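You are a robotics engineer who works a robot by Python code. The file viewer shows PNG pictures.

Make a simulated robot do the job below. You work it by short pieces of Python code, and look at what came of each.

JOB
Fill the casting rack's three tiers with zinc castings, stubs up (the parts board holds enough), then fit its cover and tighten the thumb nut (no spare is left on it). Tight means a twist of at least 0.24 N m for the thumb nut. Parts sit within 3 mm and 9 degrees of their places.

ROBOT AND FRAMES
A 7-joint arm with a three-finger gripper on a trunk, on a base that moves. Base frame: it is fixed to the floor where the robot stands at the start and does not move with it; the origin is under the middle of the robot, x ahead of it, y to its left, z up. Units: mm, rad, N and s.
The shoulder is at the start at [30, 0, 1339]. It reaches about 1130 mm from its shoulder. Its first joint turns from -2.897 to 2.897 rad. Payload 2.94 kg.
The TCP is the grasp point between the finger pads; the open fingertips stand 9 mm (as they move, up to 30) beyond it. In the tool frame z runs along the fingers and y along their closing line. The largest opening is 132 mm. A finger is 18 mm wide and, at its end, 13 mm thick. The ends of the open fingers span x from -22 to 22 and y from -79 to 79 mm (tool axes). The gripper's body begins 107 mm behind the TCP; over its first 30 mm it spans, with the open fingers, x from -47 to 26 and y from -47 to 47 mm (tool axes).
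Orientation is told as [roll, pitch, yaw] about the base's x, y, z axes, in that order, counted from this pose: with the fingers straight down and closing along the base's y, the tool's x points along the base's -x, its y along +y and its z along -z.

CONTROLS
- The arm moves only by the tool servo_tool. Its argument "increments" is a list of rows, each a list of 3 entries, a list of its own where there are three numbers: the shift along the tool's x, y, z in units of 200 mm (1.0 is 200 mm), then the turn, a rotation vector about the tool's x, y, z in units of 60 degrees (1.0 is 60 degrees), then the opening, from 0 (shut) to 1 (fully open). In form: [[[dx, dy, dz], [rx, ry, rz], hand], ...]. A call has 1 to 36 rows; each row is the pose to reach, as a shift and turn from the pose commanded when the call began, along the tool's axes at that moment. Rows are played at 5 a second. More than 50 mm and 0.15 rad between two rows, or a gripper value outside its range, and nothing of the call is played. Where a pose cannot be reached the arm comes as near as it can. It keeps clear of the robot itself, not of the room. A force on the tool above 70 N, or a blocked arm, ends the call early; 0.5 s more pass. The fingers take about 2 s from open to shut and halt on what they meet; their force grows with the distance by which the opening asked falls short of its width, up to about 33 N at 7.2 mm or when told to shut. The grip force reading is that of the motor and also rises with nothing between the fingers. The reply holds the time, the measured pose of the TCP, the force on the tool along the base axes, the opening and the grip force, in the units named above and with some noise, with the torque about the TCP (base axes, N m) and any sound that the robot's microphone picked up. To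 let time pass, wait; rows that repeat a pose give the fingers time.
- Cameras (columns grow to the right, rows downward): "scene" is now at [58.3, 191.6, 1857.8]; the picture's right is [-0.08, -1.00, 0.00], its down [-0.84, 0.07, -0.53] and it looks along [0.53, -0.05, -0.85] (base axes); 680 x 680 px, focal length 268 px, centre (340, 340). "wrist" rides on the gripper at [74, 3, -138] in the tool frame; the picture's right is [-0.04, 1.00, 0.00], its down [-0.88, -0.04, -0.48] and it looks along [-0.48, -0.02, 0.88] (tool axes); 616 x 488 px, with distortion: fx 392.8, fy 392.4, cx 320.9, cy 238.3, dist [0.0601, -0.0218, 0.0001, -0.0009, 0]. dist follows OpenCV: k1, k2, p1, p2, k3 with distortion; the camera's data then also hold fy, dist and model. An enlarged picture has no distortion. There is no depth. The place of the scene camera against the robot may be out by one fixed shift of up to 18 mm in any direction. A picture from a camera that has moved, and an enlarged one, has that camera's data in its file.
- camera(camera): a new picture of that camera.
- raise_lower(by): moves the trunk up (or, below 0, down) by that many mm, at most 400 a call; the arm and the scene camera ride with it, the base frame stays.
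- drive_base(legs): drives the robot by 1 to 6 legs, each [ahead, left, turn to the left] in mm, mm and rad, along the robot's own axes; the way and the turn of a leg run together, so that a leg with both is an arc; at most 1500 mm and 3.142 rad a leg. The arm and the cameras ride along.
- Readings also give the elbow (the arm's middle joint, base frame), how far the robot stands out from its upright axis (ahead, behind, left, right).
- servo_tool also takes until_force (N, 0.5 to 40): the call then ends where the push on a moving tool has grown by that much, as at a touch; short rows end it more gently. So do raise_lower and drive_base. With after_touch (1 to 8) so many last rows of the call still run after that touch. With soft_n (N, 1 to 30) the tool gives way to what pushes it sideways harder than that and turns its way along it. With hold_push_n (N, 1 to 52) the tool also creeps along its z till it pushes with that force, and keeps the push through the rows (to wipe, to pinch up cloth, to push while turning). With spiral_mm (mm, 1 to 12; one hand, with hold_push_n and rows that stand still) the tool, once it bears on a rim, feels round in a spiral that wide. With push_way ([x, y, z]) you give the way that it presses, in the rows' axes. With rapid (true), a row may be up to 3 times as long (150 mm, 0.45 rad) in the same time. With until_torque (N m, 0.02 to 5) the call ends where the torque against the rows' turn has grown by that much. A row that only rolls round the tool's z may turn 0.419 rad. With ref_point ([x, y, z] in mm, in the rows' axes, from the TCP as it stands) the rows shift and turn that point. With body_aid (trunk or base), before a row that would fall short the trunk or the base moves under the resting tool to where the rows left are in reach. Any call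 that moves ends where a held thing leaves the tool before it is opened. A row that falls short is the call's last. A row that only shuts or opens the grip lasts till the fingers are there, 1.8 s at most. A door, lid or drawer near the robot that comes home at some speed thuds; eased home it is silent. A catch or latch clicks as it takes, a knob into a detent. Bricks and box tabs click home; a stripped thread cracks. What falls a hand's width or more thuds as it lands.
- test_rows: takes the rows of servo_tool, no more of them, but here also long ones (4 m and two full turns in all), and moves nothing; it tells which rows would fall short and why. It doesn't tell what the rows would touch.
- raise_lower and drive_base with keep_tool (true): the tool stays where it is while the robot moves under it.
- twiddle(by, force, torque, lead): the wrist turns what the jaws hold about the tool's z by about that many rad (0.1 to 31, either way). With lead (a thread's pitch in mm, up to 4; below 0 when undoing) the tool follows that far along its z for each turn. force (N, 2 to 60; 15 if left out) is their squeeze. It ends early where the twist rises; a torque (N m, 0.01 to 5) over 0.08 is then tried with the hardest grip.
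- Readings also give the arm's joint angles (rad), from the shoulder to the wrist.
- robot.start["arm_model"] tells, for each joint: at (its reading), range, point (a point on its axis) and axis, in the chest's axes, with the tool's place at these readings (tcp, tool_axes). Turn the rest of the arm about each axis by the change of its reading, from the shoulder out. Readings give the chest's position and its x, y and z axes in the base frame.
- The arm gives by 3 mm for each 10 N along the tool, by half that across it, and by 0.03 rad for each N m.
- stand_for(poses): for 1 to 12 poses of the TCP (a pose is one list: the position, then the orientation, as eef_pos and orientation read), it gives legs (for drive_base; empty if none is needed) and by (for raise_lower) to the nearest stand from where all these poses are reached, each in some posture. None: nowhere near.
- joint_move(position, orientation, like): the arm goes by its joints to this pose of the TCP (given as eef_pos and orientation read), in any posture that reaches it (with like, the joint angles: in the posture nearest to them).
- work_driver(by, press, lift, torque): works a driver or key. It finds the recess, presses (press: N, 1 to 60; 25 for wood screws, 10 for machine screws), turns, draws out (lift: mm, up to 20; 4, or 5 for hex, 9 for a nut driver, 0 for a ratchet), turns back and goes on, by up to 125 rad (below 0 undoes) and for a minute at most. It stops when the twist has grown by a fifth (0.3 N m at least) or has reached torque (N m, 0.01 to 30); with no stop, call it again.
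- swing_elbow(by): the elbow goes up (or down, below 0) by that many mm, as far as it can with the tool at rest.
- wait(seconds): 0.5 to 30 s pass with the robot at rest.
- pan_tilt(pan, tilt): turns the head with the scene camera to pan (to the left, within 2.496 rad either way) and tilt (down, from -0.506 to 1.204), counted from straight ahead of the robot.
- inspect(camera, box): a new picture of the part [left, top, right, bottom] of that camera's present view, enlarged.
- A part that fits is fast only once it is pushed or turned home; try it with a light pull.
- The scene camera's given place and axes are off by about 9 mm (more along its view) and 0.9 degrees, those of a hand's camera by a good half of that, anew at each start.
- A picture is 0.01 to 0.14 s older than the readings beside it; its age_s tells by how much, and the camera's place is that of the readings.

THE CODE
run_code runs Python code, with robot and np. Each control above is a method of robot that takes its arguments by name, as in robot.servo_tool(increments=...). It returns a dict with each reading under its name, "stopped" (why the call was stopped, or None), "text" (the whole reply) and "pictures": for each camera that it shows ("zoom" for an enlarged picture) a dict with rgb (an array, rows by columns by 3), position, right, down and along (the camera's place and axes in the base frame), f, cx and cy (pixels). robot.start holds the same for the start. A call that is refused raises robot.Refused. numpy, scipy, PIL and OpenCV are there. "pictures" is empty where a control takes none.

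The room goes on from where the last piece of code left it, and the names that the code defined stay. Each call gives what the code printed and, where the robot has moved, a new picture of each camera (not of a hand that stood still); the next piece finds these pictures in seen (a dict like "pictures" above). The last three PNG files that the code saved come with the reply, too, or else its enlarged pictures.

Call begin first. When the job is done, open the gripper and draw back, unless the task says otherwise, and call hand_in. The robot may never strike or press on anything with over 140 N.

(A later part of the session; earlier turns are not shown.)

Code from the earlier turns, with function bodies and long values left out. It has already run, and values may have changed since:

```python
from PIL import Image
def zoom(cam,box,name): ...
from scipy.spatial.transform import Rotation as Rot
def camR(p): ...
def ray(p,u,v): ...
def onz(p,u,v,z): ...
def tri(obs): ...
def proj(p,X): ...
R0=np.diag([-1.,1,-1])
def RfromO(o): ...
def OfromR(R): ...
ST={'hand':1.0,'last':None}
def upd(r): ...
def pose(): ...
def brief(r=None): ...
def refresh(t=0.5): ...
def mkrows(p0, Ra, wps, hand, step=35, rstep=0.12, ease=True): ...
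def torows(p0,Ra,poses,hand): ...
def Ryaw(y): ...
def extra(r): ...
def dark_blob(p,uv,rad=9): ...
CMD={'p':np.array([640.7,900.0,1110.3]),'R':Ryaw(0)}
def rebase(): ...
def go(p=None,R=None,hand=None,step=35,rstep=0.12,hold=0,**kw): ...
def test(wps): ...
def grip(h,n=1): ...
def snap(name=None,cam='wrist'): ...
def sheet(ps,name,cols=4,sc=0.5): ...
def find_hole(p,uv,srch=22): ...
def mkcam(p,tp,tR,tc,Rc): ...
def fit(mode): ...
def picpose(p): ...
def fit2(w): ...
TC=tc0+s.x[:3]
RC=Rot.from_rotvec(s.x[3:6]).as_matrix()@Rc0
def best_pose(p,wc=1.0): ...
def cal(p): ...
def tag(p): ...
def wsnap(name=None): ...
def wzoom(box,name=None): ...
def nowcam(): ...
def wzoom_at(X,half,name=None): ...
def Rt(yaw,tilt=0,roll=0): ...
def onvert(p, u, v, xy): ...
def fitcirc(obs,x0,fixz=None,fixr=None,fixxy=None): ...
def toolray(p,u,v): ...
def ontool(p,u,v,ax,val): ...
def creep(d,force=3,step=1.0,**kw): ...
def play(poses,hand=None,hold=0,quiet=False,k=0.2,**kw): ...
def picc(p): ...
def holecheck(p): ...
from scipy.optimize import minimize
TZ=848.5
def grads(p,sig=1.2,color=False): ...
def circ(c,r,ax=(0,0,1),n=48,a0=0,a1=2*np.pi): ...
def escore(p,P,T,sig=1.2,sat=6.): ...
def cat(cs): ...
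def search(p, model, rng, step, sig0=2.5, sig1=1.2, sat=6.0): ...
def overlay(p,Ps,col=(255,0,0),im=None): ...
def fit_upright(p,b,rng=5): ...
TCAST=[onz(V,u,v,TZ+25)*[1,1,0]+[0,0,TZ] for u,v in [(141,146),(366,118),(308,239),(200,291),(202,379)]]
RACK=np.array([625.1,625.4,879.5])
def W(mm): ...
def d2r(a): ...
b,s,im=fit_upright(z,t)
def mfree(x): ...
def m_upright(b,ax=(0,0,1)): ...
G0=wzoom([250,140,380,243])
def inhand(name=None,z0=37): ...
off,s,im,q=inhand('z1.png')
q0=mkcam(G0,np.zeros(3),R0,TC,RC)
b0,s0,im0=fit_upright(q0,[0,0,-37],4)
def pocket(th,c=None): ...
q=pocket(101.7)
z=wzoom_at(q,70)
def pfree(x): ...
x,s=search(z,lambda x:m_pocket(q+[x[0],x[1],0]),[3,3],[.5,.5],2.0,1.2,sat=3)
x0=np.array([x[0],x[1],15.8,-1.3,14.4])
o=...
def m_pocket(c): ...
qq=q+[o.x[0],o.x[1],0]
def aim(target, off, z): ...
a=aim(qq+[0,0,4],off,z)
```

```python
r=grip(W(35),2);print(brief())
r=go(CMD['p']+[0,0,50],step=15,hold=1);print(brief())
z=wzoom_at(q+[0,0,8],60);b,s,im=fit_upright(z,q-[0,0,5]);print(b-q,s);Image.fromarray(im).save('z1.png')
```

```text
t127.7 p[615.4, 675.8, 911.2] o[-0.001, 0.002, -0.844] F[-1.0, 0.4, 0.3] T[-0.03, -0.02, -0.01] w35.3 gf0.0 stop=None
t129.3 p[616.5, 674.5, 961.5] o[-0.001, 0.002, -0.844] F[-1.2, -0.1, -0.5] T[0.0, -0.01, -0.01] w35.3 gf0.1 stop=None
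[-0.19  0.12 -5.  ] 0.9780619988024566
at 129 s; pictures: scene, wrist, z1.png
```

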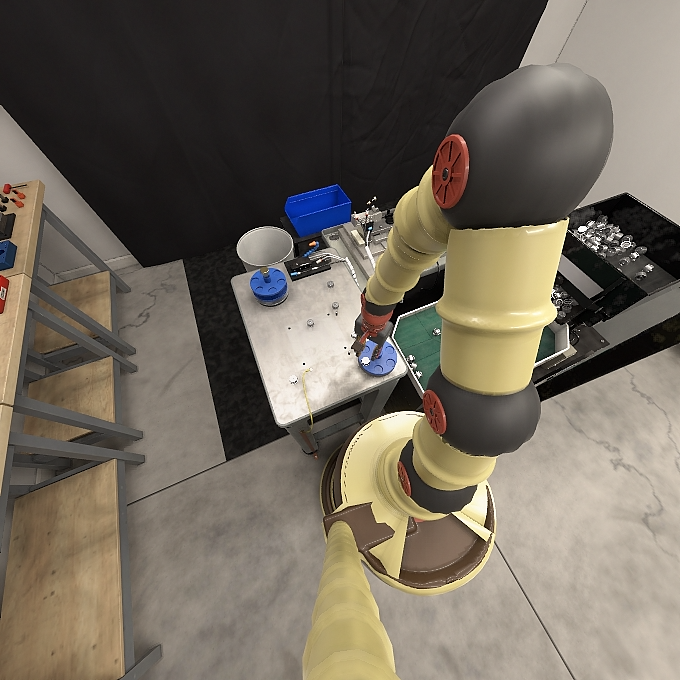

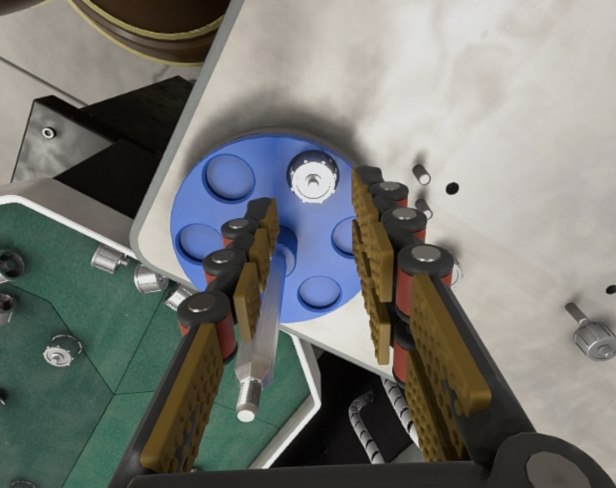

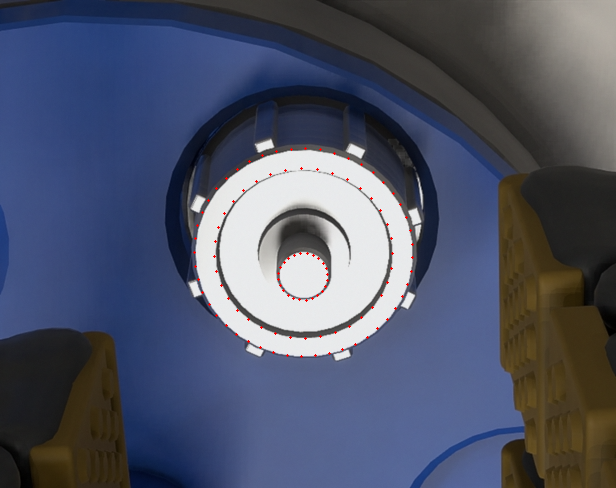

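```python
SH=np.array([250.,700.])
def curyaw():
    x=CMD['R'][:,1];y=np.arctan2(x[1],x[0])-np.pi/2      # from tool y
    b=np.arctan2(*(CMD['p'][:2]-SH)[::-1])
    return (y-b+np.pi)%(2*np.pi)-np.pi+b
def curtilt():
    y=curyaw();zt=CMD['R'][:,2];return np.arctan2(zt[0]*np.cos(y)+zt[1]*np.sin(y),-zt[2])
def goy(p,yaw,tilt=0.,hand=None,step=35,rstep=0.13,hold=0,check=True,**kw):
    p=np.array(p,float);y0=curyaw();t0=curtilt();p0=CMD['p']
    k=max(np.linalg.norm(p-p0)/step,np.hypot(yaw-y0,tilt-t0)/rstep);n=max(1,int(np.ceil(k)))
    if k>1.5:
        n+=2;w=np.ones(n);w[0]=w[-1]=0.35;w[1]=w[-2]=0.75;s=np.cumsum(w)/w.sum()
    else: s=np.arange(1,n+1)/n
    ps=[(p0+(p-p0)*t,Rt(y0+(yaw-y0)*t,t0+(tilt-t0)*t)) for t in s]
    if check and k>2:
        sub=ps[::-1][::max(1,int(np.ceil(len(ps)/30)))][::-1]
        tx=robot.test_rows(increments=torows(CMD['p'],CMD['R'],sub,ST['hand']))['text']
        if 'every row' not in tx: raise RuntimeError('reach: '+tx)
    r=play(ps,hand,hold=hold,**kw)
    if r['stopped'] and 'until_force' not in kw: raise RuntimeError(r['stopped'])
    return r
IMS=[]
def pick_up(t,yaw,zsafe=1075,open_=44,rng=6,hgrip=37):
    t=np.array(t,float)
    if CMD['p'][2]<zsafe-3: go([*CMD['p'][:2],zsafe])
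    goy([t[0],t[1],zsafe],yaw,hand=W(open_))
    r=goy([t[0],t[1],t[2]+hgrip+35],yaw,hold=1,step=30)
    z=wzoom_at(t+[0,0,15],60);b,s,im=fit_upright(z,t,rng)
    print(' found',b,'d',(b-t)[:2],'score %.2f'%s)
    if s<0.6: IMS.append(im);raise RuntimeError('bad fit')
    a=aim(b,np.array([0,0,hgrip]),z)
    go([a[0],a[1],CMD['p'][2]-8],k=0)
    r=go(a,step=12,until_force=6,k=0)
    if r['stopped']: raise RuntimeError('touch on the way down '+brief())
    r=grip(W(22),2)
    if not 25<r['grip_width']<28.5: raise RuntimeError('width '+brief())
    r=go(CMD['p']+[0,0,45],step=15,hold=1)
    z=wzoom([255,165,375,260]);qc=mkcam(z,np.zeros(3),R0,TC,RC)
    bb,s,im=fit_upright(qc,[0,0,-hgrip],4);off=R0.T@bb
    print(' held',off,'score %.2f'%s,'w',r['grip_width'],'gf',r['gripper_force'])
    if s<0.55 or not 25<r['grip_width']<28.5: IMS.append(im);raise RuntimeError('bad hold')
    return off
def place(th,yaw,off,c,zsafe=1075):
    q=pocket(th,c)
    go([*CMD['p'][:2],zsafe]);goy([q[0],q[1],zsafe],yaw)
    r=go([q[0],q[1],q[2]+off[2]+55],Rt(yaw),step=25,hold=1,until_force=8)
    if r['stopped']: raise RuntimeError('touch above '+brief())
    z=wzoom_at(q,70);x,s=search(z,lambda x:m_pocket(q+[x[0],x[1],0]),[3,3],[.5,.5],2.0,1.2,sat=3)
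    print(' pocket d',x,'score %.2f'%s)
    if s<0.35 or np.abs(x).max()>2.5: IMS.append(np.array(overlay(z,m_pocket(q+[x[0],x[1],0])[0])));raise RuntimeError('pocket fit')
    qq=q+[x[0],x[1],0]
    a=aim(qq+[0,0,3],off,z)
    r=go(a,step=12,until_force=5,k=0)
    if r['stopped']: raise RuntimeError('touch early '+brief())
    r=creep([0,0,-9.5],5,0.8,k=0,quiet=True)
    depth=q[2]-(r['eef_pos'][2]-off[2]);print(' depth %.1f'%depth,'F',r['force'],bool(r['stopped']))
    if depth<2.5: raise RuntimeError('not in '+brief())
    grip(W(35),2)
    r=go(CMD['p']+[0,0,50],step=15,hold=1)
    z=wzoom_at(q+[0,0,8],60);b,s,im=fit_upright(z,q-[0,0,5]);print(' seat',(b-q)[:2],'score %.2f'%s);IMS.append(z['rgb'])
    go([*CMD['p'][:2],zsafe])
IMS=[]
off=pick_up(TCAST[2],d2r(-30));place(-18.3,d2r(-48.3),off,RACK)
off=pick_up(TCAST[0],d2r(-60));place(-78.3,d2r(-108.3),off,RACK)
sheet(IMS,'z1.png',2,0.6)
```

```text
found [835.38 816.1  848.5 ] d [ 0.99 -1.68] score 0.96
 held [ 0.43 -0.1  37.  ] score 0.86 w 27.1 gf 18.7
 pocket d [-0.11  0.06] score 0.70
 depth 6.0 F [-0.7, 0.8, 3.1] False
 seat [-0.37  0.48] score 0.97
 found [739.13 670.16 848.5 ] d [ 0.52 -2.97] score 0.96
 held [ 0.61 -0.21 37.  ] score 0.93 w 27.1 gf 18.6
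 pocket d [-0.65  0.54] score 0.64
 depth 6.7 F [-0.7, -0.8, -1.1] True
 seat [-0.72  1.27] score 0.74
at 188 s; pictures: scene, wrist, z1.png
```

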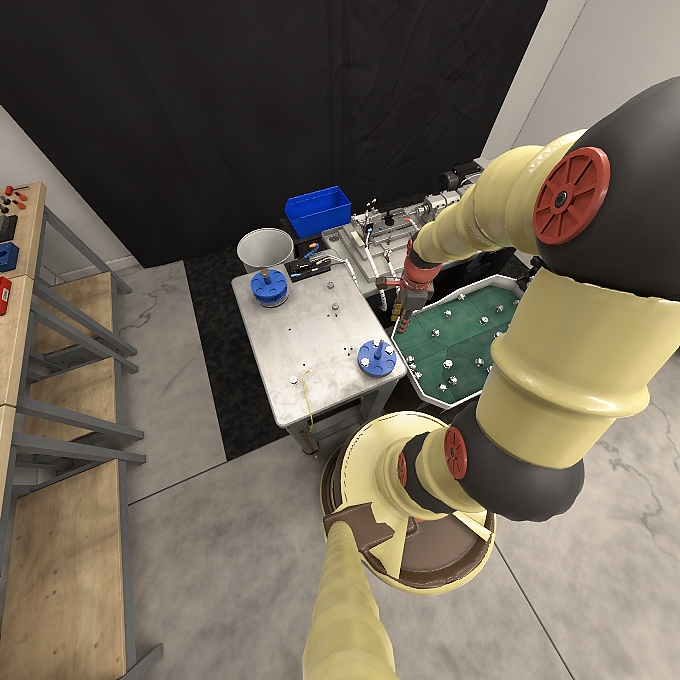

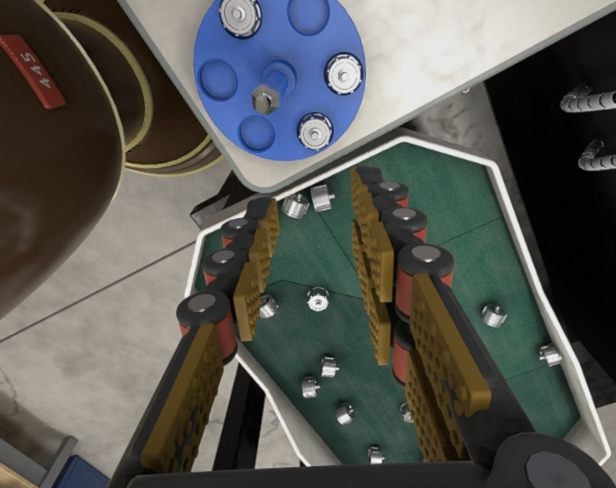

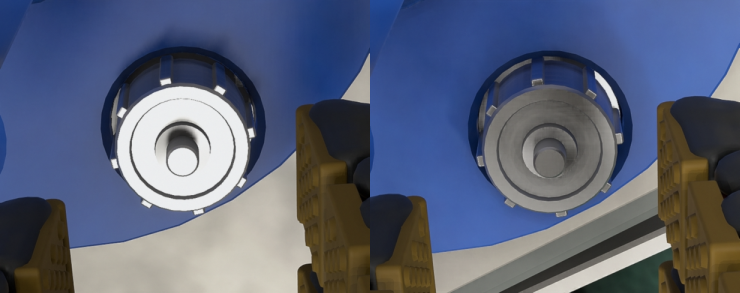

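```python
RACK[2]=879.0
IMS=[]
off=pick_up(TCAST[3],d2r(-10));place(41.7,d2r(-108.3),off,RACK)
off=pick_up(TCAST[4],d2r(-10),rng=8);place(-138.3,d2r(71.7),off,RACK)
sheet(IMS,'z1.png',2,0.6)
```

```text
found [887.78 701.81 848.5 ] d [ 2.11 -2.82] score 0.86
 held [ 0.43 -0.2  37.  ] score 0.68 w 27.5 gf 18.7
 pocket d [-0.33 -0.35] score 0.64
 depth -0.5 F [-0.5, 0.6, -0.1] True
Traceback (most recent call last):
  File "code32", line 4, in <module>
    off=pick_up(TCAST[3],d2r(-10));place(41.7,d2r(-108.3),off,RACK)
                                   ~~~~~^^^^^^^^^^^^^^^^^^^^^^^^^^^
  File "code31", line 58, in place
    if depth<2.5: raise RuntimeError('not in '+brief())
                  ^^^^^^^^^^^^^^^^^^^^^^^^^^^^^^^^^^^^^
RuntimeError: not in t213.7 p[661.4, 659.2, 916.5] o[-0.002, 0.004, -1.883] F[-0.5, 0.6, -0.1] T[-0.02, 0.0, 0.02] w27.5 gf18.4 stop=stopped in row 7: the force on the tool changed by as much as was asked; the commanded pose now lies on the row's line, as far along as the tool got
at 214 s; pictures: scene, wrist, 242_zoom.png, 247_zoom.png, 252_zoom.png
```

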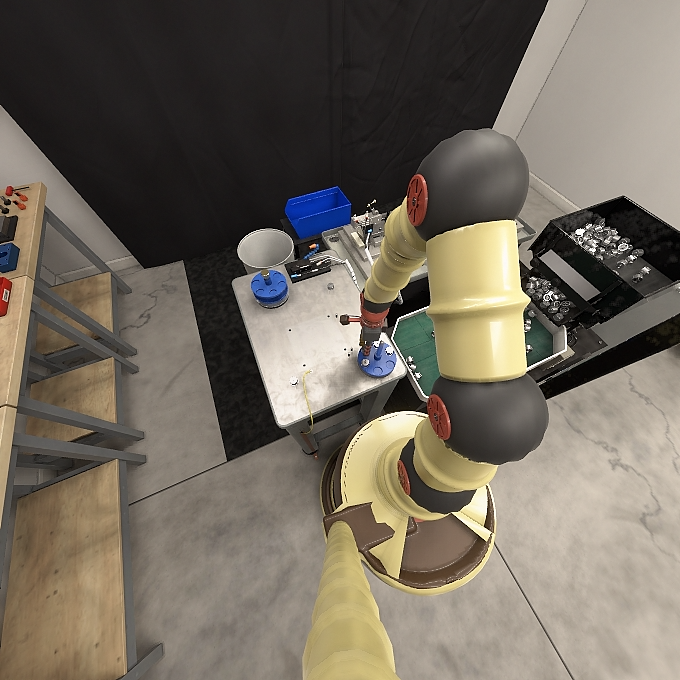

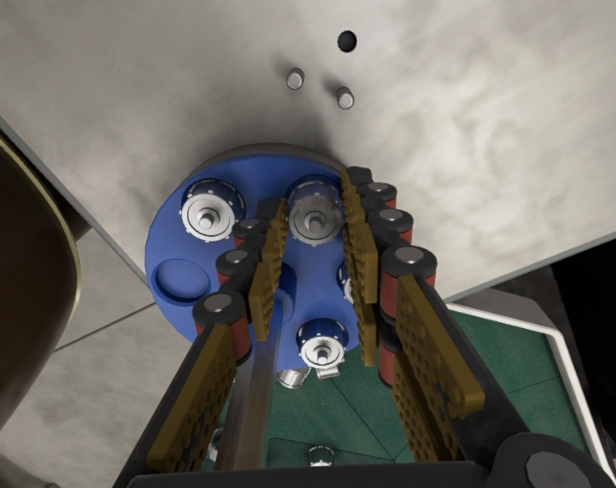

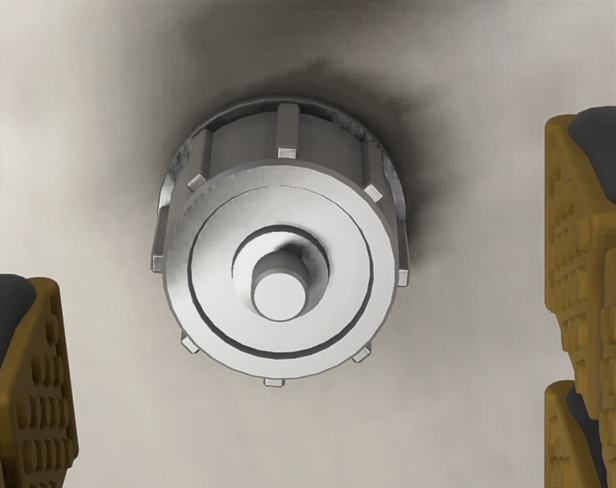

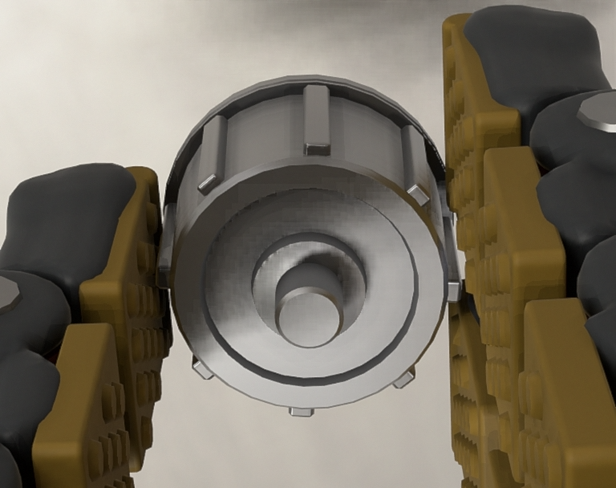

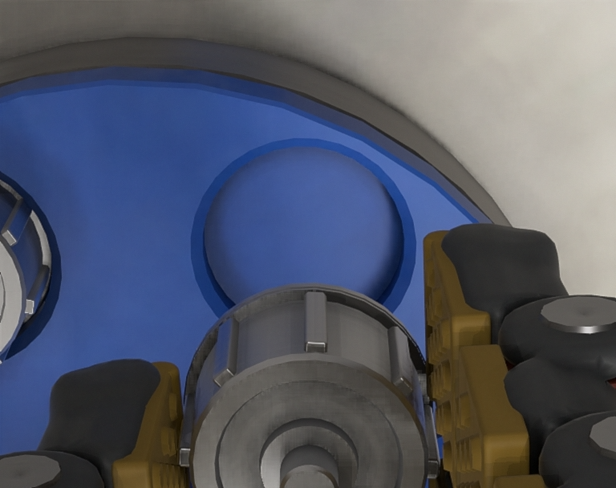

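```python
IMS=[]
off=pick_up(TCAST[5],d2r(70),rng=8);place(161.7,d2r(11.7),off,RACK)
goy([600,640,1080],d2r(-40),-0.1,hand=1.0,hold=1)
z=wzoom_at(RACK+[0,0,15],120,'z1.png')
```

```text
! ['heard: thud']
 found [630.87 925.02 848.5 ] d [1.73 3.14] score 0.94
 held [-0.73 -0.24 37.  ] score 0.88 w 27.1 gf 19.1
 pocket d [0.37 0.55] score 0.65
 depth 0.9 F [-1.7, -0.5, 2.4] True
Traceback (most recent call last):
  File "code33", line 3, in <module>
    off=pick_up(TCAST[5],d2r(70),rng=8);place(161.7,d2r(11.7),off,RACK)
                                        ~~~~~^^^^^^^^^^^^^^^^^^^^^^^^^^
  File "code31", line 58, in place
    if depth<2.5: raise RuntimeError('not in '+brief())
                  ^^^^^^^^^^^^^^^^^^^^^^^^^^^^^^^^^^^^^
RuntimeError: not in t242.9 p[576.8, 641.8, 915.1] o[-0.001, 0.0, 0.208] F[-1.7, -0.5, 2.4] T[-0.03, 0.02, 0.01] w27.1 gf19.2 stop=stopped in row 5: the force on the tool changed by as much as was asked; the commanded pose now lies on the row's line, as far along as the tool got
at 243 s; pictures: scene, wrist, 261_zoom.png, 266_zoom.png, 271_zoom.png
```

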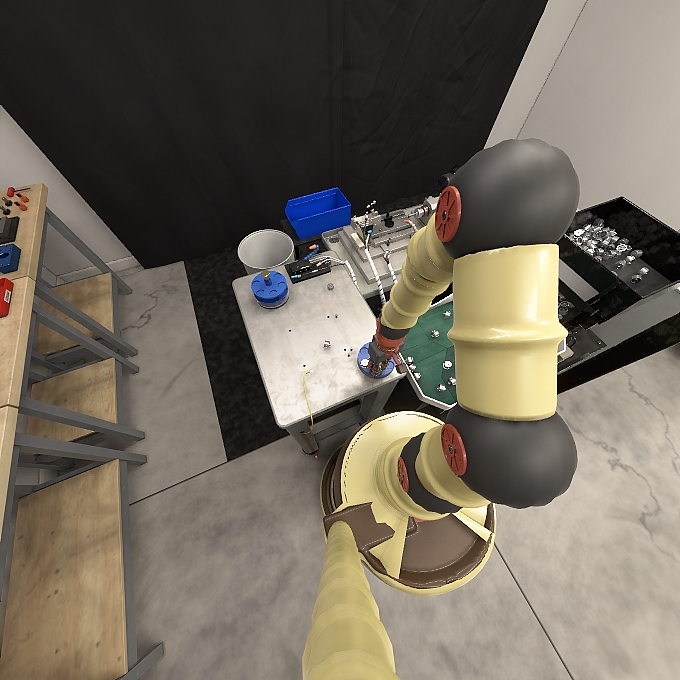

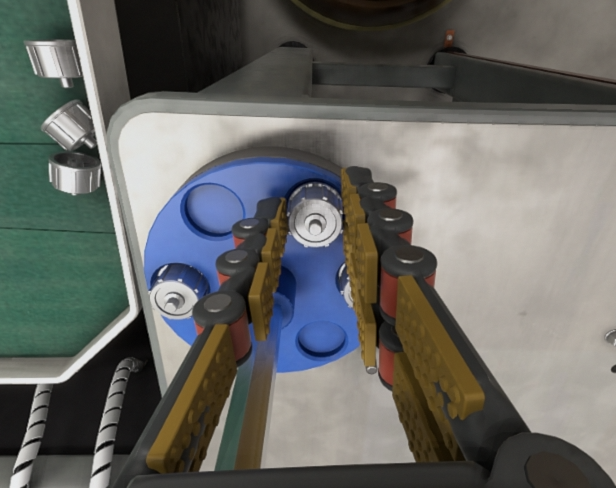

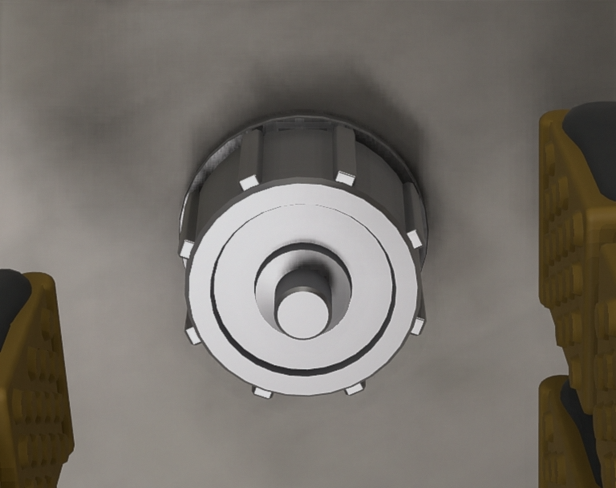

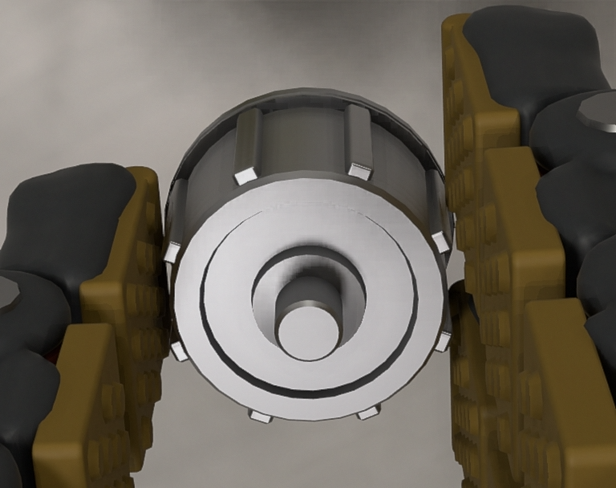

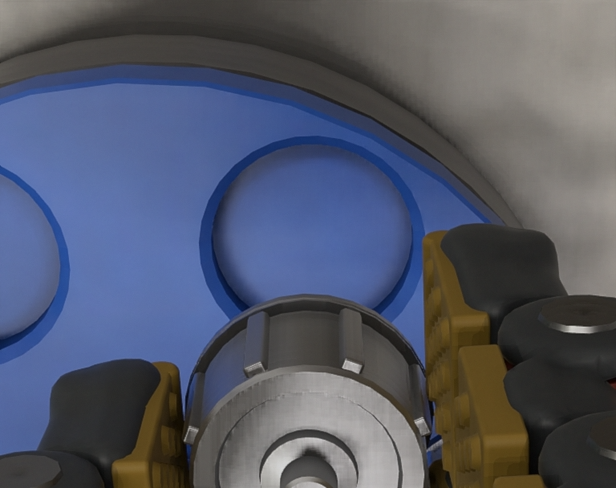

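```python
r=refresh(1.0);print(brief(),extra(r))
z=wzoom([255,155,375,250],'z1.png')
q=pocket(161.7)
b,s,im=fit_upright(z,z['bp']+z['bR']@np.array([0,0,37]),3);print('casting',b,s,'pocket nominal',q, 'CMD',CMD['p'])
zw=wsnap()
for th in (41.7,-138.3):
    qq=pocket(th);zz=wzoom_at(qq,60);x,s=search(zz,lambda x:m_pocket(qq+[x[0],x[1],0]),[3,3],[.5,.5],2.0,1.2,sat=3);print(th,x,s)
zs=zoom('scene',[300,320,360,380],'z2.png')
```

```text
t243.9 p[578.0, 642.4, 916.2] o[-0.001, 0.0, 0.208] F[0.1, 0.4, -1.1] T[0.01, -0.01, 0.02] w27.1 gf18.5 stop=None ['mean force: [-0.3, -0.46, 0.13]']
casting [578.36 641.9  878.54] 0.7906472723370744 pocket nominal [577.63 641.1  879.  ] CMD [577.08 641.73 915.1 ]
41.7 [-0.42  0.94] 0.7291455785117101
-138.3 [0.01 1.17] 0.8539856530020883
at 244 s; pictures: scene, wrist, z1.png, z2.png
```

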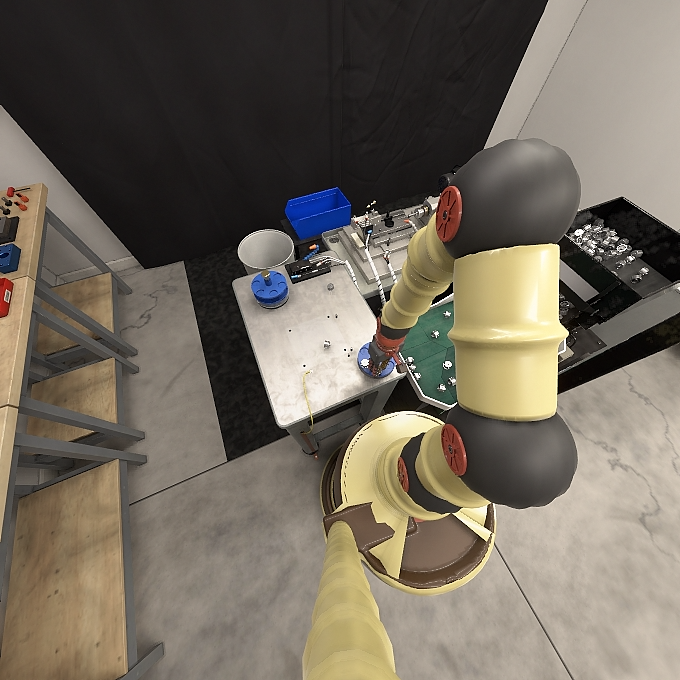

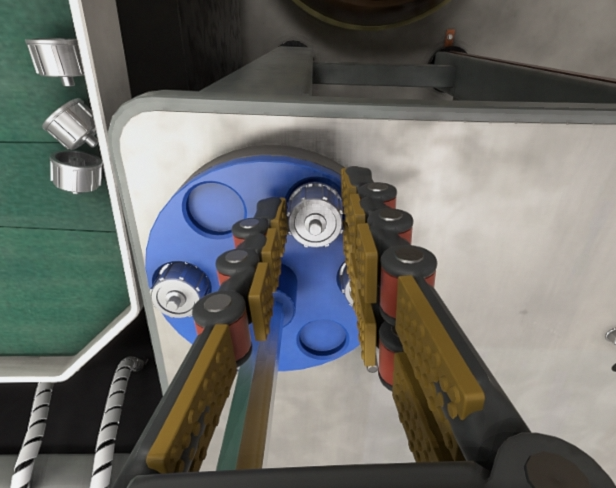

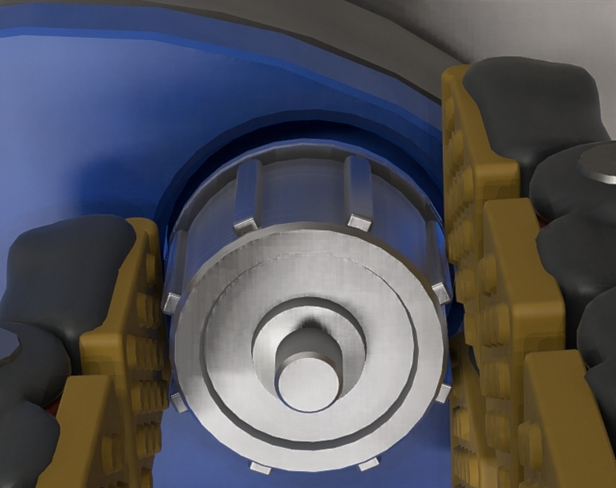

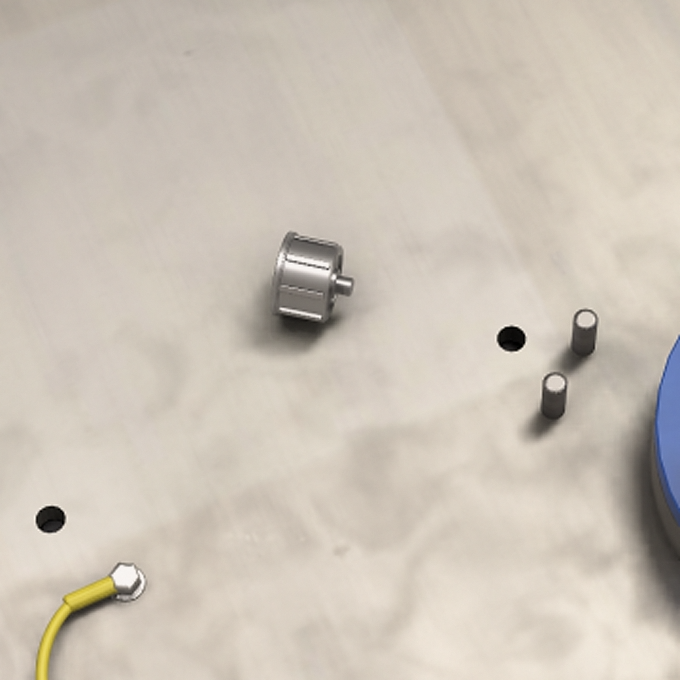

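```python
def meanF(r):
    for l in r['text'].split('\n'):
        if l.startswith('mean force'): return np.array(eval(l.split(':',1)[1]))
    return np.array(r['force'],float)
r=play([(CMD['p']+[0,0,-1.5],CMD['R'])],hold=4,k=0);F=meanF(r);print(brief(),F)
d=F[:2]/np.linalg.norm(F[:2]);print(d)
r=play([(CMD['p']+[0.7*d[0],0.7*d[1],0],CMD['R'])],hold=4,k=0);F=meanF(r);print(brief(),F)
```

```text
t244.9 p[579.0, 642.2, 916.3] o[-0.001, 0.0, 0.208] F[-2.0, -1.3, 1.8] T[-0.02, 0.06, -0.01] w27.1 gf18.7 stop=None [-1.49 -1.19  2.21]
[-0.78 -0.62]
t246.0 p[577.0, 642.0, 913.6] o[-0.001, 0.0, 0.208] F[0.0, 0.6, -0.7] T[-0.03, 0.0, 0.0] w27.1 gf19.2 stop=None [ 0.11 -0.12 -0.03]
at 246 s; pictures: scene, wrist
```

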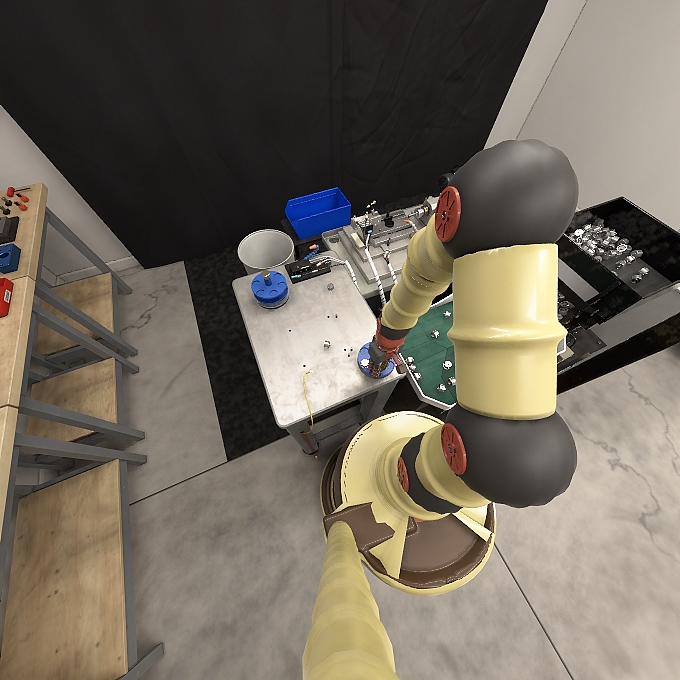

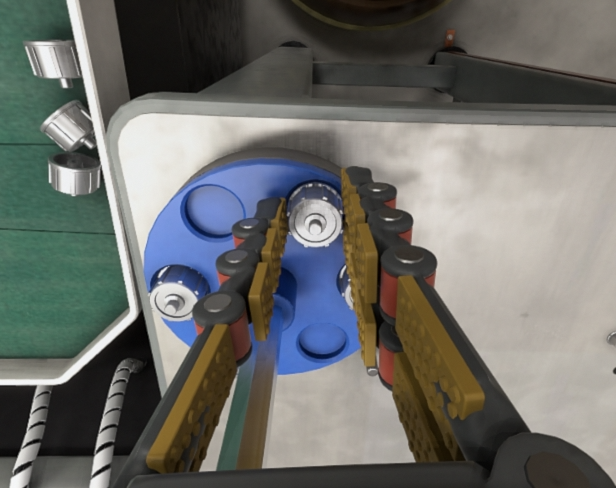

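```python
def holding(): return ST['last']['gripper_force']>3
def seat(ztop,offz,want=4.0,maxd=8.0,step=1.2,verbose=False,fz=2.0):
    # lower stepwise, following side forces
    for i in range(22):
        r=play([(CMD['p'],CMD['R'])],hold=3,k=0) if i==0 else r
        F=meanF(r);depth=ztop-(r['eef_pos'][2]-offz);cd=ztop-(CMD['p'][2]-offz)
        if verbose: print('   d %.1f cd %.1f'%(depth,cd),F)
        if F[2]>fz and depth>want: return depth,F
        if cd>maxd: break
        fl=np.linalg.norm(F[:2]);mv=np.zeros(3)
        if fl>0.7: mv[:2]=F[:2]/fl*min(0.7,0.2+fl/4)
        if F[2]<2.0: mv[2]=-step
        elif F[2]<6 and fl<=0.7: mv[2]=-0.6
        elif fl<=0.7: break
        r=play([(CMD['p']+mv,CMD['R'])],hold=4,k=0)
    raise RuntimeError('not seated '+brief()+str(F))
print(seat(879.0,37,verbose=True))
def release_check(q,zsafe=1075):
    grip(W(35),2)
    r=go(CMD['p']+[0,0,50],step=15,hold=1)
    z=wzoom_at(q+[0,0,8],60);b,s,im=fit_upright(z,q-[0,0,5]);print(' seat',(b-q)[:2],'score %.2f'%s);IMS.append(z['rgb'])
    go([*CMD['p'][:2],zsafe])
IMS=[];release_check(pocket(161.7))
_pick_up=pick_up
def pick_up(*a,**k):
    if holding(): raise RuntimeError('hand is not empty')
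    return _pick_up(*a,**k)
def place(th,yaw,off,c,zsafe=1075):
    q=pocket(th,c)
    go([*CMD['p'][:2],zsafe]);goy([q[0],q[1],zsafe],yaw)
    r=go([q[0],q[1],q[2]+off[2]+55],Rt(yaw),step=25,hold=1,until_force=8)
    if r['stopped']: raise RuntimeError('touch above '+brief())
    z=wzoom_at(q,70);x,s=search(z,lambda x:m_pocket(q+[x[0],x[1],0]),[3,3],[.5,.5],2.0,1.2,sat=3)
    print(' pocket d',x,'score %.2f'%s)
    if s<0.35 or np.abs(x).max()>2.5: IMS.append(np.array(overlay(z,m_pocket(q+[x[0],x[1],0])[0])));raise RuntimeError('pocket fit')
    qq=q+[x[0],x[1],0]
    a=aim(qq+[0,0,2],off,z)
    r=go(a,step=12,until_force=5,k=0)
    if r['stopped']: raise RuntimeError('touch early '+brief())
    p0=CMD['p'].copy();depth,F=seat(q[2],off[2]);print(' depth %.1f'%depth,'F',F,'shift',(CMD['p']-p0)[:2])
    release_check(q,zsafe)
sheet(IMS,'z1.png',1,0.6)
```

```text
d 2.4 cd 2.4 [ 0.03 -0.07 -0.41]
   d 2.8 cd 3.6 [-0.31  0.05 -0.48]
   d 4.7 cd 4.8 [-0.32 -0.38 -0.53]
   d 5.8 cd 6.0 [ 0.12 -0.11 -0.16]
   d 5.8 cd 7.2 [-0.88  0.42  4.07]
(5.7999999999999545, array([-0.88,  0.42,  4.07]))
 seat [0.21 0.57] score 0.95
at 256 s; pictures: scene, wrist, z1.png
```

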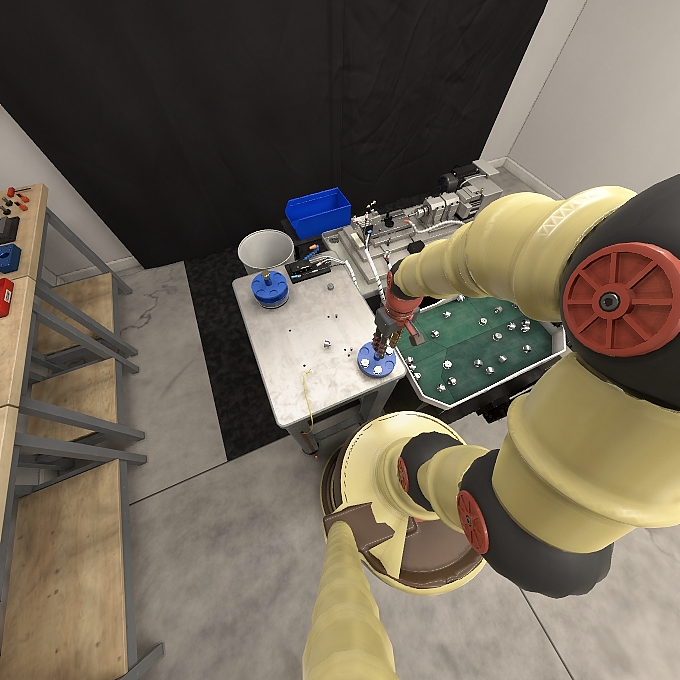

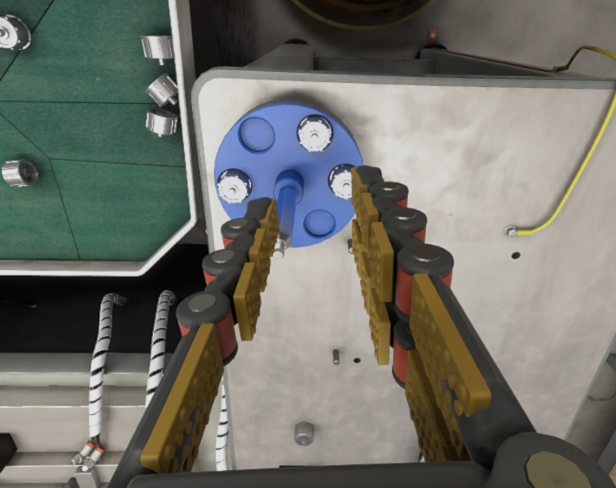

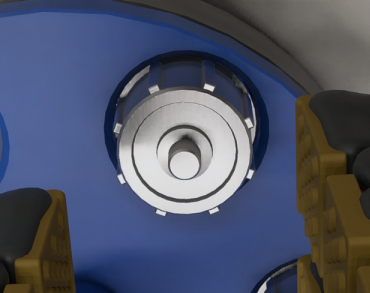

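```python
AM=robot.start['arm_model']
def fk(r=None):
    r=r or ST['last'];q=np.array(r['joint angles'])-np.array(AM['at'])
    pts=[np.array(p,float) for p in AM['point']]+[np.array(AM['tcp'],float)];axs=[np.array(a,float) for a in AM['axis']]
    for i in range(7):
        Rm=Rot.from_rotvec(axs[i]/np.linalg.norm(axs[i])*q[i]).as_matrix()
        for j in range(i+1,8): pts[j]=pts[i]+Rm@(pts[j]-pts[i])
        for j in range(i+1,7): axs[j]=Rm@axs[j]
    A=np.array(r['chest axes']).T
    return np.array([np.array(r['chest position'])+A@p for p in pts])
POST=np.array([352.,170.])
def postdist(r=None):
    P=fk(r);d=[]
    for a,b in zip(P[:-1],P[1:]):
        for t in np.linspace(0,1,8): d.append(np.linalg.norm((a+(b-a)*t)[:2]-POST))
    return min(d)
def arm(): 
    r=ST['last'];print(' q',r['joint angles'],'elbow',r['elbow'],'chest z',r['chest position'][2],'post dist %.0f'%postdist())
arm();print(fk())
r=upd(robot.raise_lower(by=90,keep_tool=True));print(brief(),extra(r));arm();rebase()
```

```text
q [0.185, -0.222, 0.461, 2.251, 0.002, 0.648, -0.394] elbow [294.5, 693.6, 1649.7] chest z 1221.7 post dist 498
[[ 252.33  697.31 1044.74]
 [ 252.42  696.59 1222.75]
 [ 204.1   704.79 1440.86]
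 [ 295.9   686.78 1648.23]
 [ 407.16  666.38 1568.3 ]
 [ 574.39  635.98 1344.9 ]
 [ 574.66  636.27 1274.9 ]
 [ 575.3   637.13 1076.9 ]]
t258.3 p[577.6, 641.3, 1074.8] o[-0.001, 0.0, 0.208] F[0.2, -0.6, -0.4] T[0.02, -0.03, -0.02] w35.2 gf0.0 stop=None []
 q [0.187, -0.051, 0.539, 2.258, 0.002, 0.391, -0.396] elbow [379.6, 676.2, 1709.9] chest z 1306.6 post dist 497
at 258 s; pictures: scene, wrist
```

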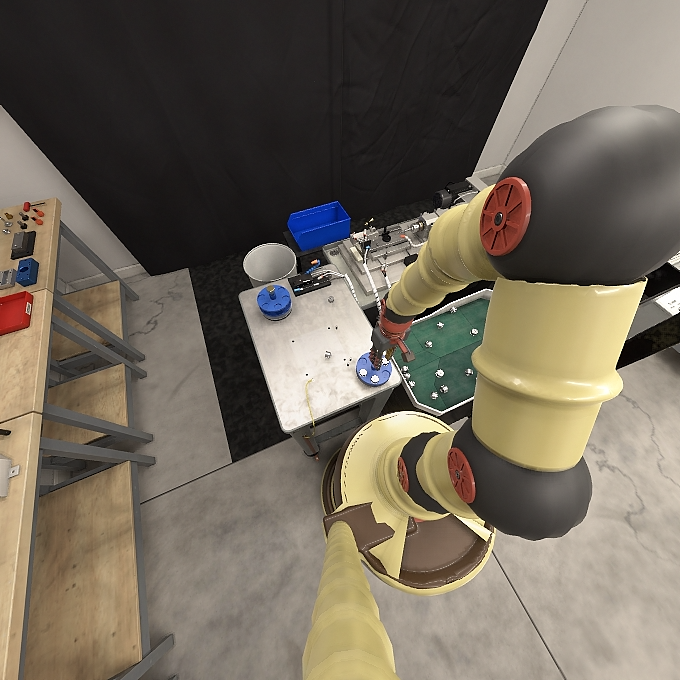

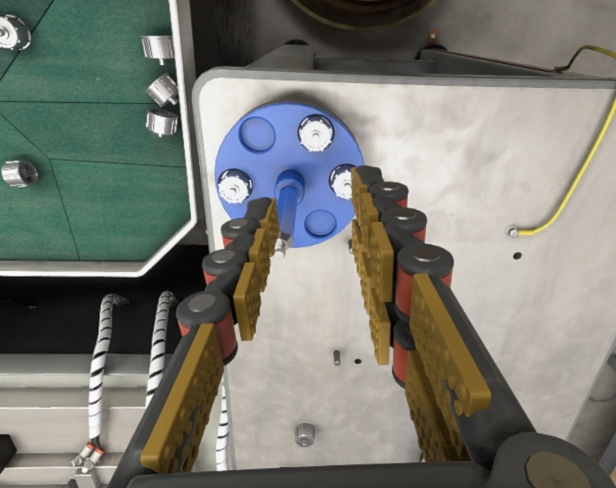

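```python
IMS=[]
t=TCAST[4];print(test([([t[0],t[1],1075],Rt(0)),([t[0],t[1],880],Rt(0))]))
off=pick_up(TCAST[4],d2r(-10),rng=8);place(-138.3,d2r(71.7),off,RACK)
sheet(IMS,'z1.png',1,0.6);arm()
```

```text
every row is in reach
 found [998.12 691.74 848.5 ] d [ 2.73 -1.87] score 0.78
 held [-0.15 -0.26 37.  ] score 0.63 w 27.2 gf 18.9
 pocket d [-0.78  1.13] score 0.63
 depth 5.3 F [-0.31 -0.4   3.47] shift [0. 0.]
 seat [-0.7   0.54] score 0.96
 q [0.321, -0.052, 0.613, 2.161, 0.009, 0.415, -1.581] elbow [386.1, 655.1, 1703.6] chest z 1313.0 post dist 466
at 295 s; pictures: scene, wrist, z1.png
```

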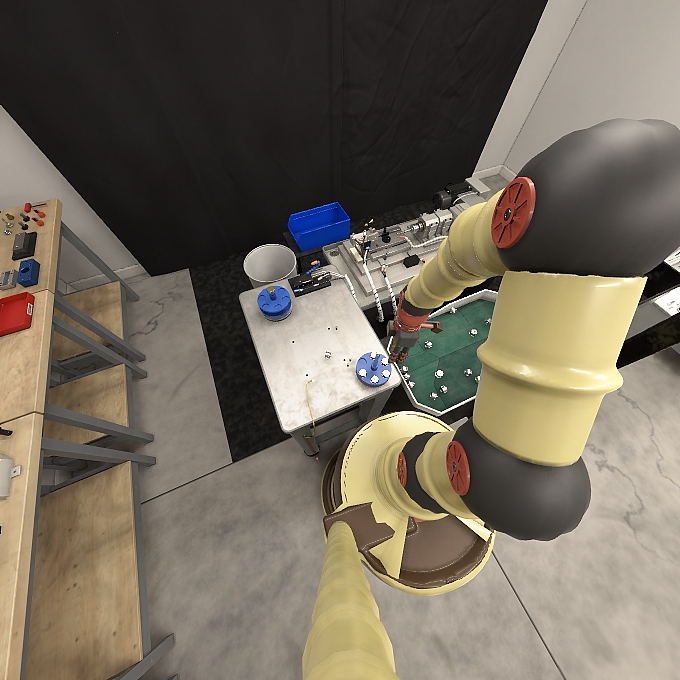

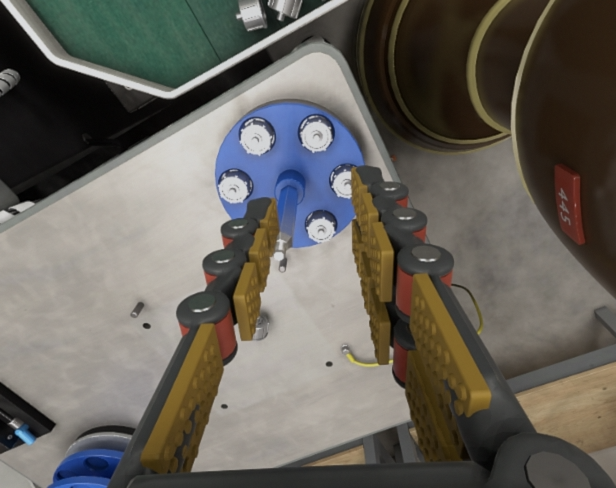

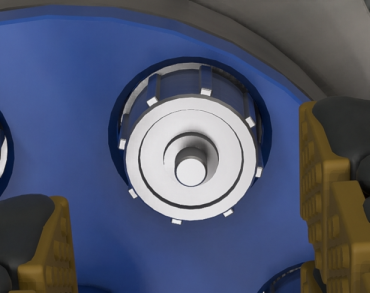

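```python
Sx=seen['scene'];g=onz(Sx,328,355,TZ+14);print(g)
goy([g[0],g[1],1075],0.0,hand=W(60))
goy([g[0],g[1],960],0.0,-0.35,hold=1);print(brief())
V=wsnap();z=wzoom_at(g,70,'z1.png');LZ=z
```

```text
[749.93 769.43 862.5 ]
t300.0 p[748.7, 769.9, 961.0] o[-0.001, 0.357, 0.001] F[0.1, 0.3, 0.3] T[-0.01, 0.05, -0.04] w59.8 gf0.1 stop=None
at 300 s; pictures: scene, wrist, z1.png
```

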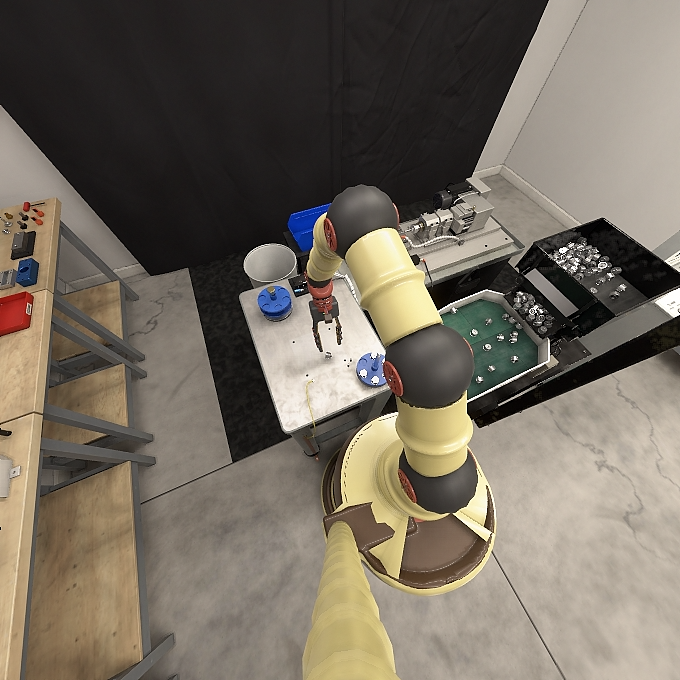

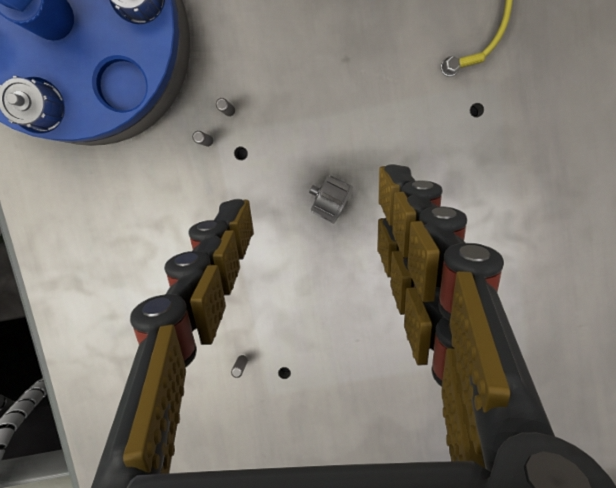

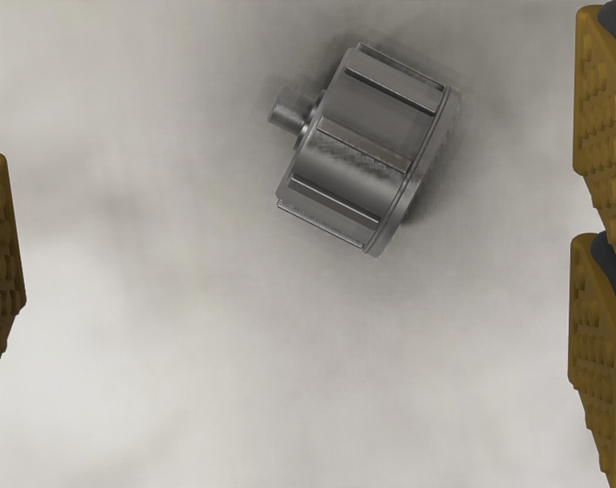

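```python
def line(a,b,n):
    a=np.array(a,float);b=np.array(b,float);t=(b-a)/np.linalg.norm(b-a)
    return a+np.outer(np.linspace(0,1,n),b-a),np.tile(t,(n,1))
def m_axis(c,A,campos):
    # c: centre of body (a=9.15), A: stub direction
    A=np.array(A,float);b=c-9.15*A
    v=campos-c;v/=np.linalg.norm(v);va=v@A;n=v-va*A;n/=np.linalg.norm(n);s=np.cross(A,n)
    def arc(a,r,full,nn):
        t=np.linspace(-np.pi,np.pi,2*nn,endpoint=False) if full else np.linspace(-1.5,1.5,nn)
        return b+a*A+r*(np.outer(np.cos(t),n)+np.outer(np.sin(t),s)),-np.outer(np.sin(t),n)+np.outer(np.cos(t),s)
    cs=[arc(0,13.6,va<0,24),arc(18.3,12.1,False,24),arc(25.1,2.7,True,6)]
    if va>0.05: 
        P,T=arc(18.3,12.1,True,24);m=((P-b)@n<0)&(np.abs((P-b)@s)>4);cs.append((P[m],T[m]))
    if va<-0.3: cs=cs[:2]
    for sg in (1,-1):
        if va>-0.3: cs.append(line(b+21.5*A+sg*2.75*s,b+24.5*A+sg*2.75*s,5))
        cs.append(line(b+2*A+sg*13.2*s,b+16.5*A+sg*13.2*s,8))
    return cat(cs)
def Adir(ph): return np.array([np.cos(ph),np.sin(ph),0])
def fit_lying(p,c,ph,rng=4,prng=15):
    c=np.array(c,float);pxmm=p['f']/np.linalg.norm(c-p['position'])
    mod=lambda x:m_axis(c+[x[0],x[1],0],Adir(ph+d2r(x[2])),p['position'])
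    x,s=search(p,mod,[rng,rng,prng],[0.8,0.8,4],sig0=max(1.2,0.5*pxmm),sig1=max(0.8,0.22*pxmm),sat=5)
    return c+[x[0],x[1],0],ph+d2r(x[2]),s,np.array(overlay(p,mod(x)[0]))
def from_clicks(p,tip,base,zc):
    a=onz(p,*tip,zc);b=onz(p,*base,zc);d=a-b;L=np.linalg.norm(d);d/=L
    return b+d*9.15,np.arctan2(d[1],d[0]),L
c,ph,L=from_clicks(LZ,(274,103),(420,175),TZ+13.7);print(c,np.degrees(ph),L)
c,ph,s,im=fit_lying(LZ,c,ph);print(c,np.degrees(ph),s);Image.fromarray(im).save('z1.png')
```

```text
[734.86 779.06 862.2 ] -118.71362886941316 24.225109415849055
[734.69 779.1  862.2 ] -119.36100591844968 0.45291589641109314
at 300 s; pictures: z1.png
```

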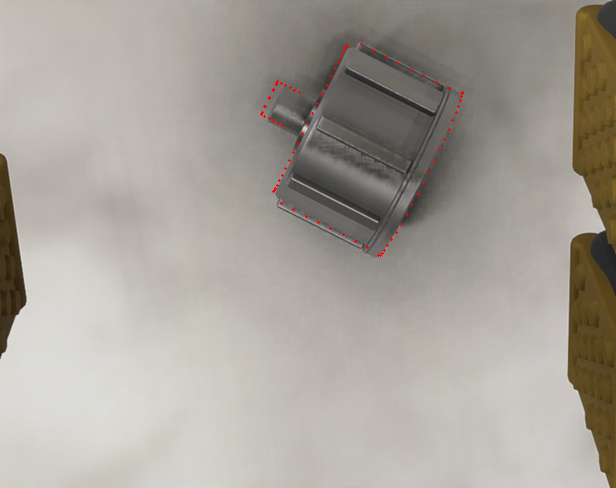

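```python
TZ=849.0
def m_axis(c,A,campos):
    A=np.array(A,float);b=c-8.8*A
    v=campos-c;v/=np.linalg.norm(v);va=v@A;n=v-va*A;n/=np.linalg.norm(n);s=np.cross(A,n)
    def arc(a,r,full,nn):
        t=np.linspace(-np.pi,np.pi,2*nn,endpoint=False) if full else np.linspace(-1.5,1.5,nn)
        return b+a*A+r*(np.outer(np.cos(t),n)+np.outer(np.sin(t),s)),-np.outer(np.sin(t),n)+np.outer(np.cos(t),s)
    cs=[arc(0,13.6,va<0,24),arc(17.6,12.0,False,24),arc(24.3,2.7,True,6)]
    if va>0.05: 
        P,T=arc(17.6,12.0,True,24);m=((P-b)@n<0)&(np.abs((P-b)@s)>4);cs.append((P[m],T[m]))
    if va<-0.3: cs=cs[:2]
    for sg in (1,-1):
        if va>-0.3: cs.append(line(b+21*A+sg*2.75*s,b+23.8*A+sg*2.75*s,5))
        cs.append(line(b+2*A+sg*13.2*s,b+16*A+sg*13.2*s,8))
    return cat(cs)
def from_clicks(p,tip,base,zc):
    a=onz(p,*tip,zc);b=onz(p,*base,zc);d=a-b;L=np.linalg.norm(d);d/=L
    return b+d*8.8,np.arctan2(d[1],d[0]),L
ALPHA=d2r(20);GP=np.array([0,0,24.5])
c=np.array([c[0],c[1],TZ+13.7]);yaw=ph;R=Rt(yaw,-ALPHA)
goy([c[0],c[1],1000],yaw,0,hand=W(44))
goy(c-R@(GP+[0,0,40]),yaw,-ALPHA,hold=1);print(brief());arm()
z=wzoom_at(c,60);c,ph,s,im=fit_lying(z,c,ph,3,8);print(c,np.degrees(ph),s);Image.fromarray(im).save('z1.png')
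```

```text
t305.8 p[723.7, 760.1, 925.4] o[0.004, 0.347, -2.082] F[-0.2, 0.7, 0.6] T[-0.03, 0.01, 0.01] w44.1 gf0.0 stop=None
 q [0.052, 0.124, 1.161, 1.539, 1.129, 0.344, 0.951] elbow [505.6, 685.4, 1557.1] chest z 1312.4 post dist 519
[733.8  779.24 862.7 ] -119.6866673320275 0.5252582930008554
at 306 s; pictures: scene, wrist, z1.png
```

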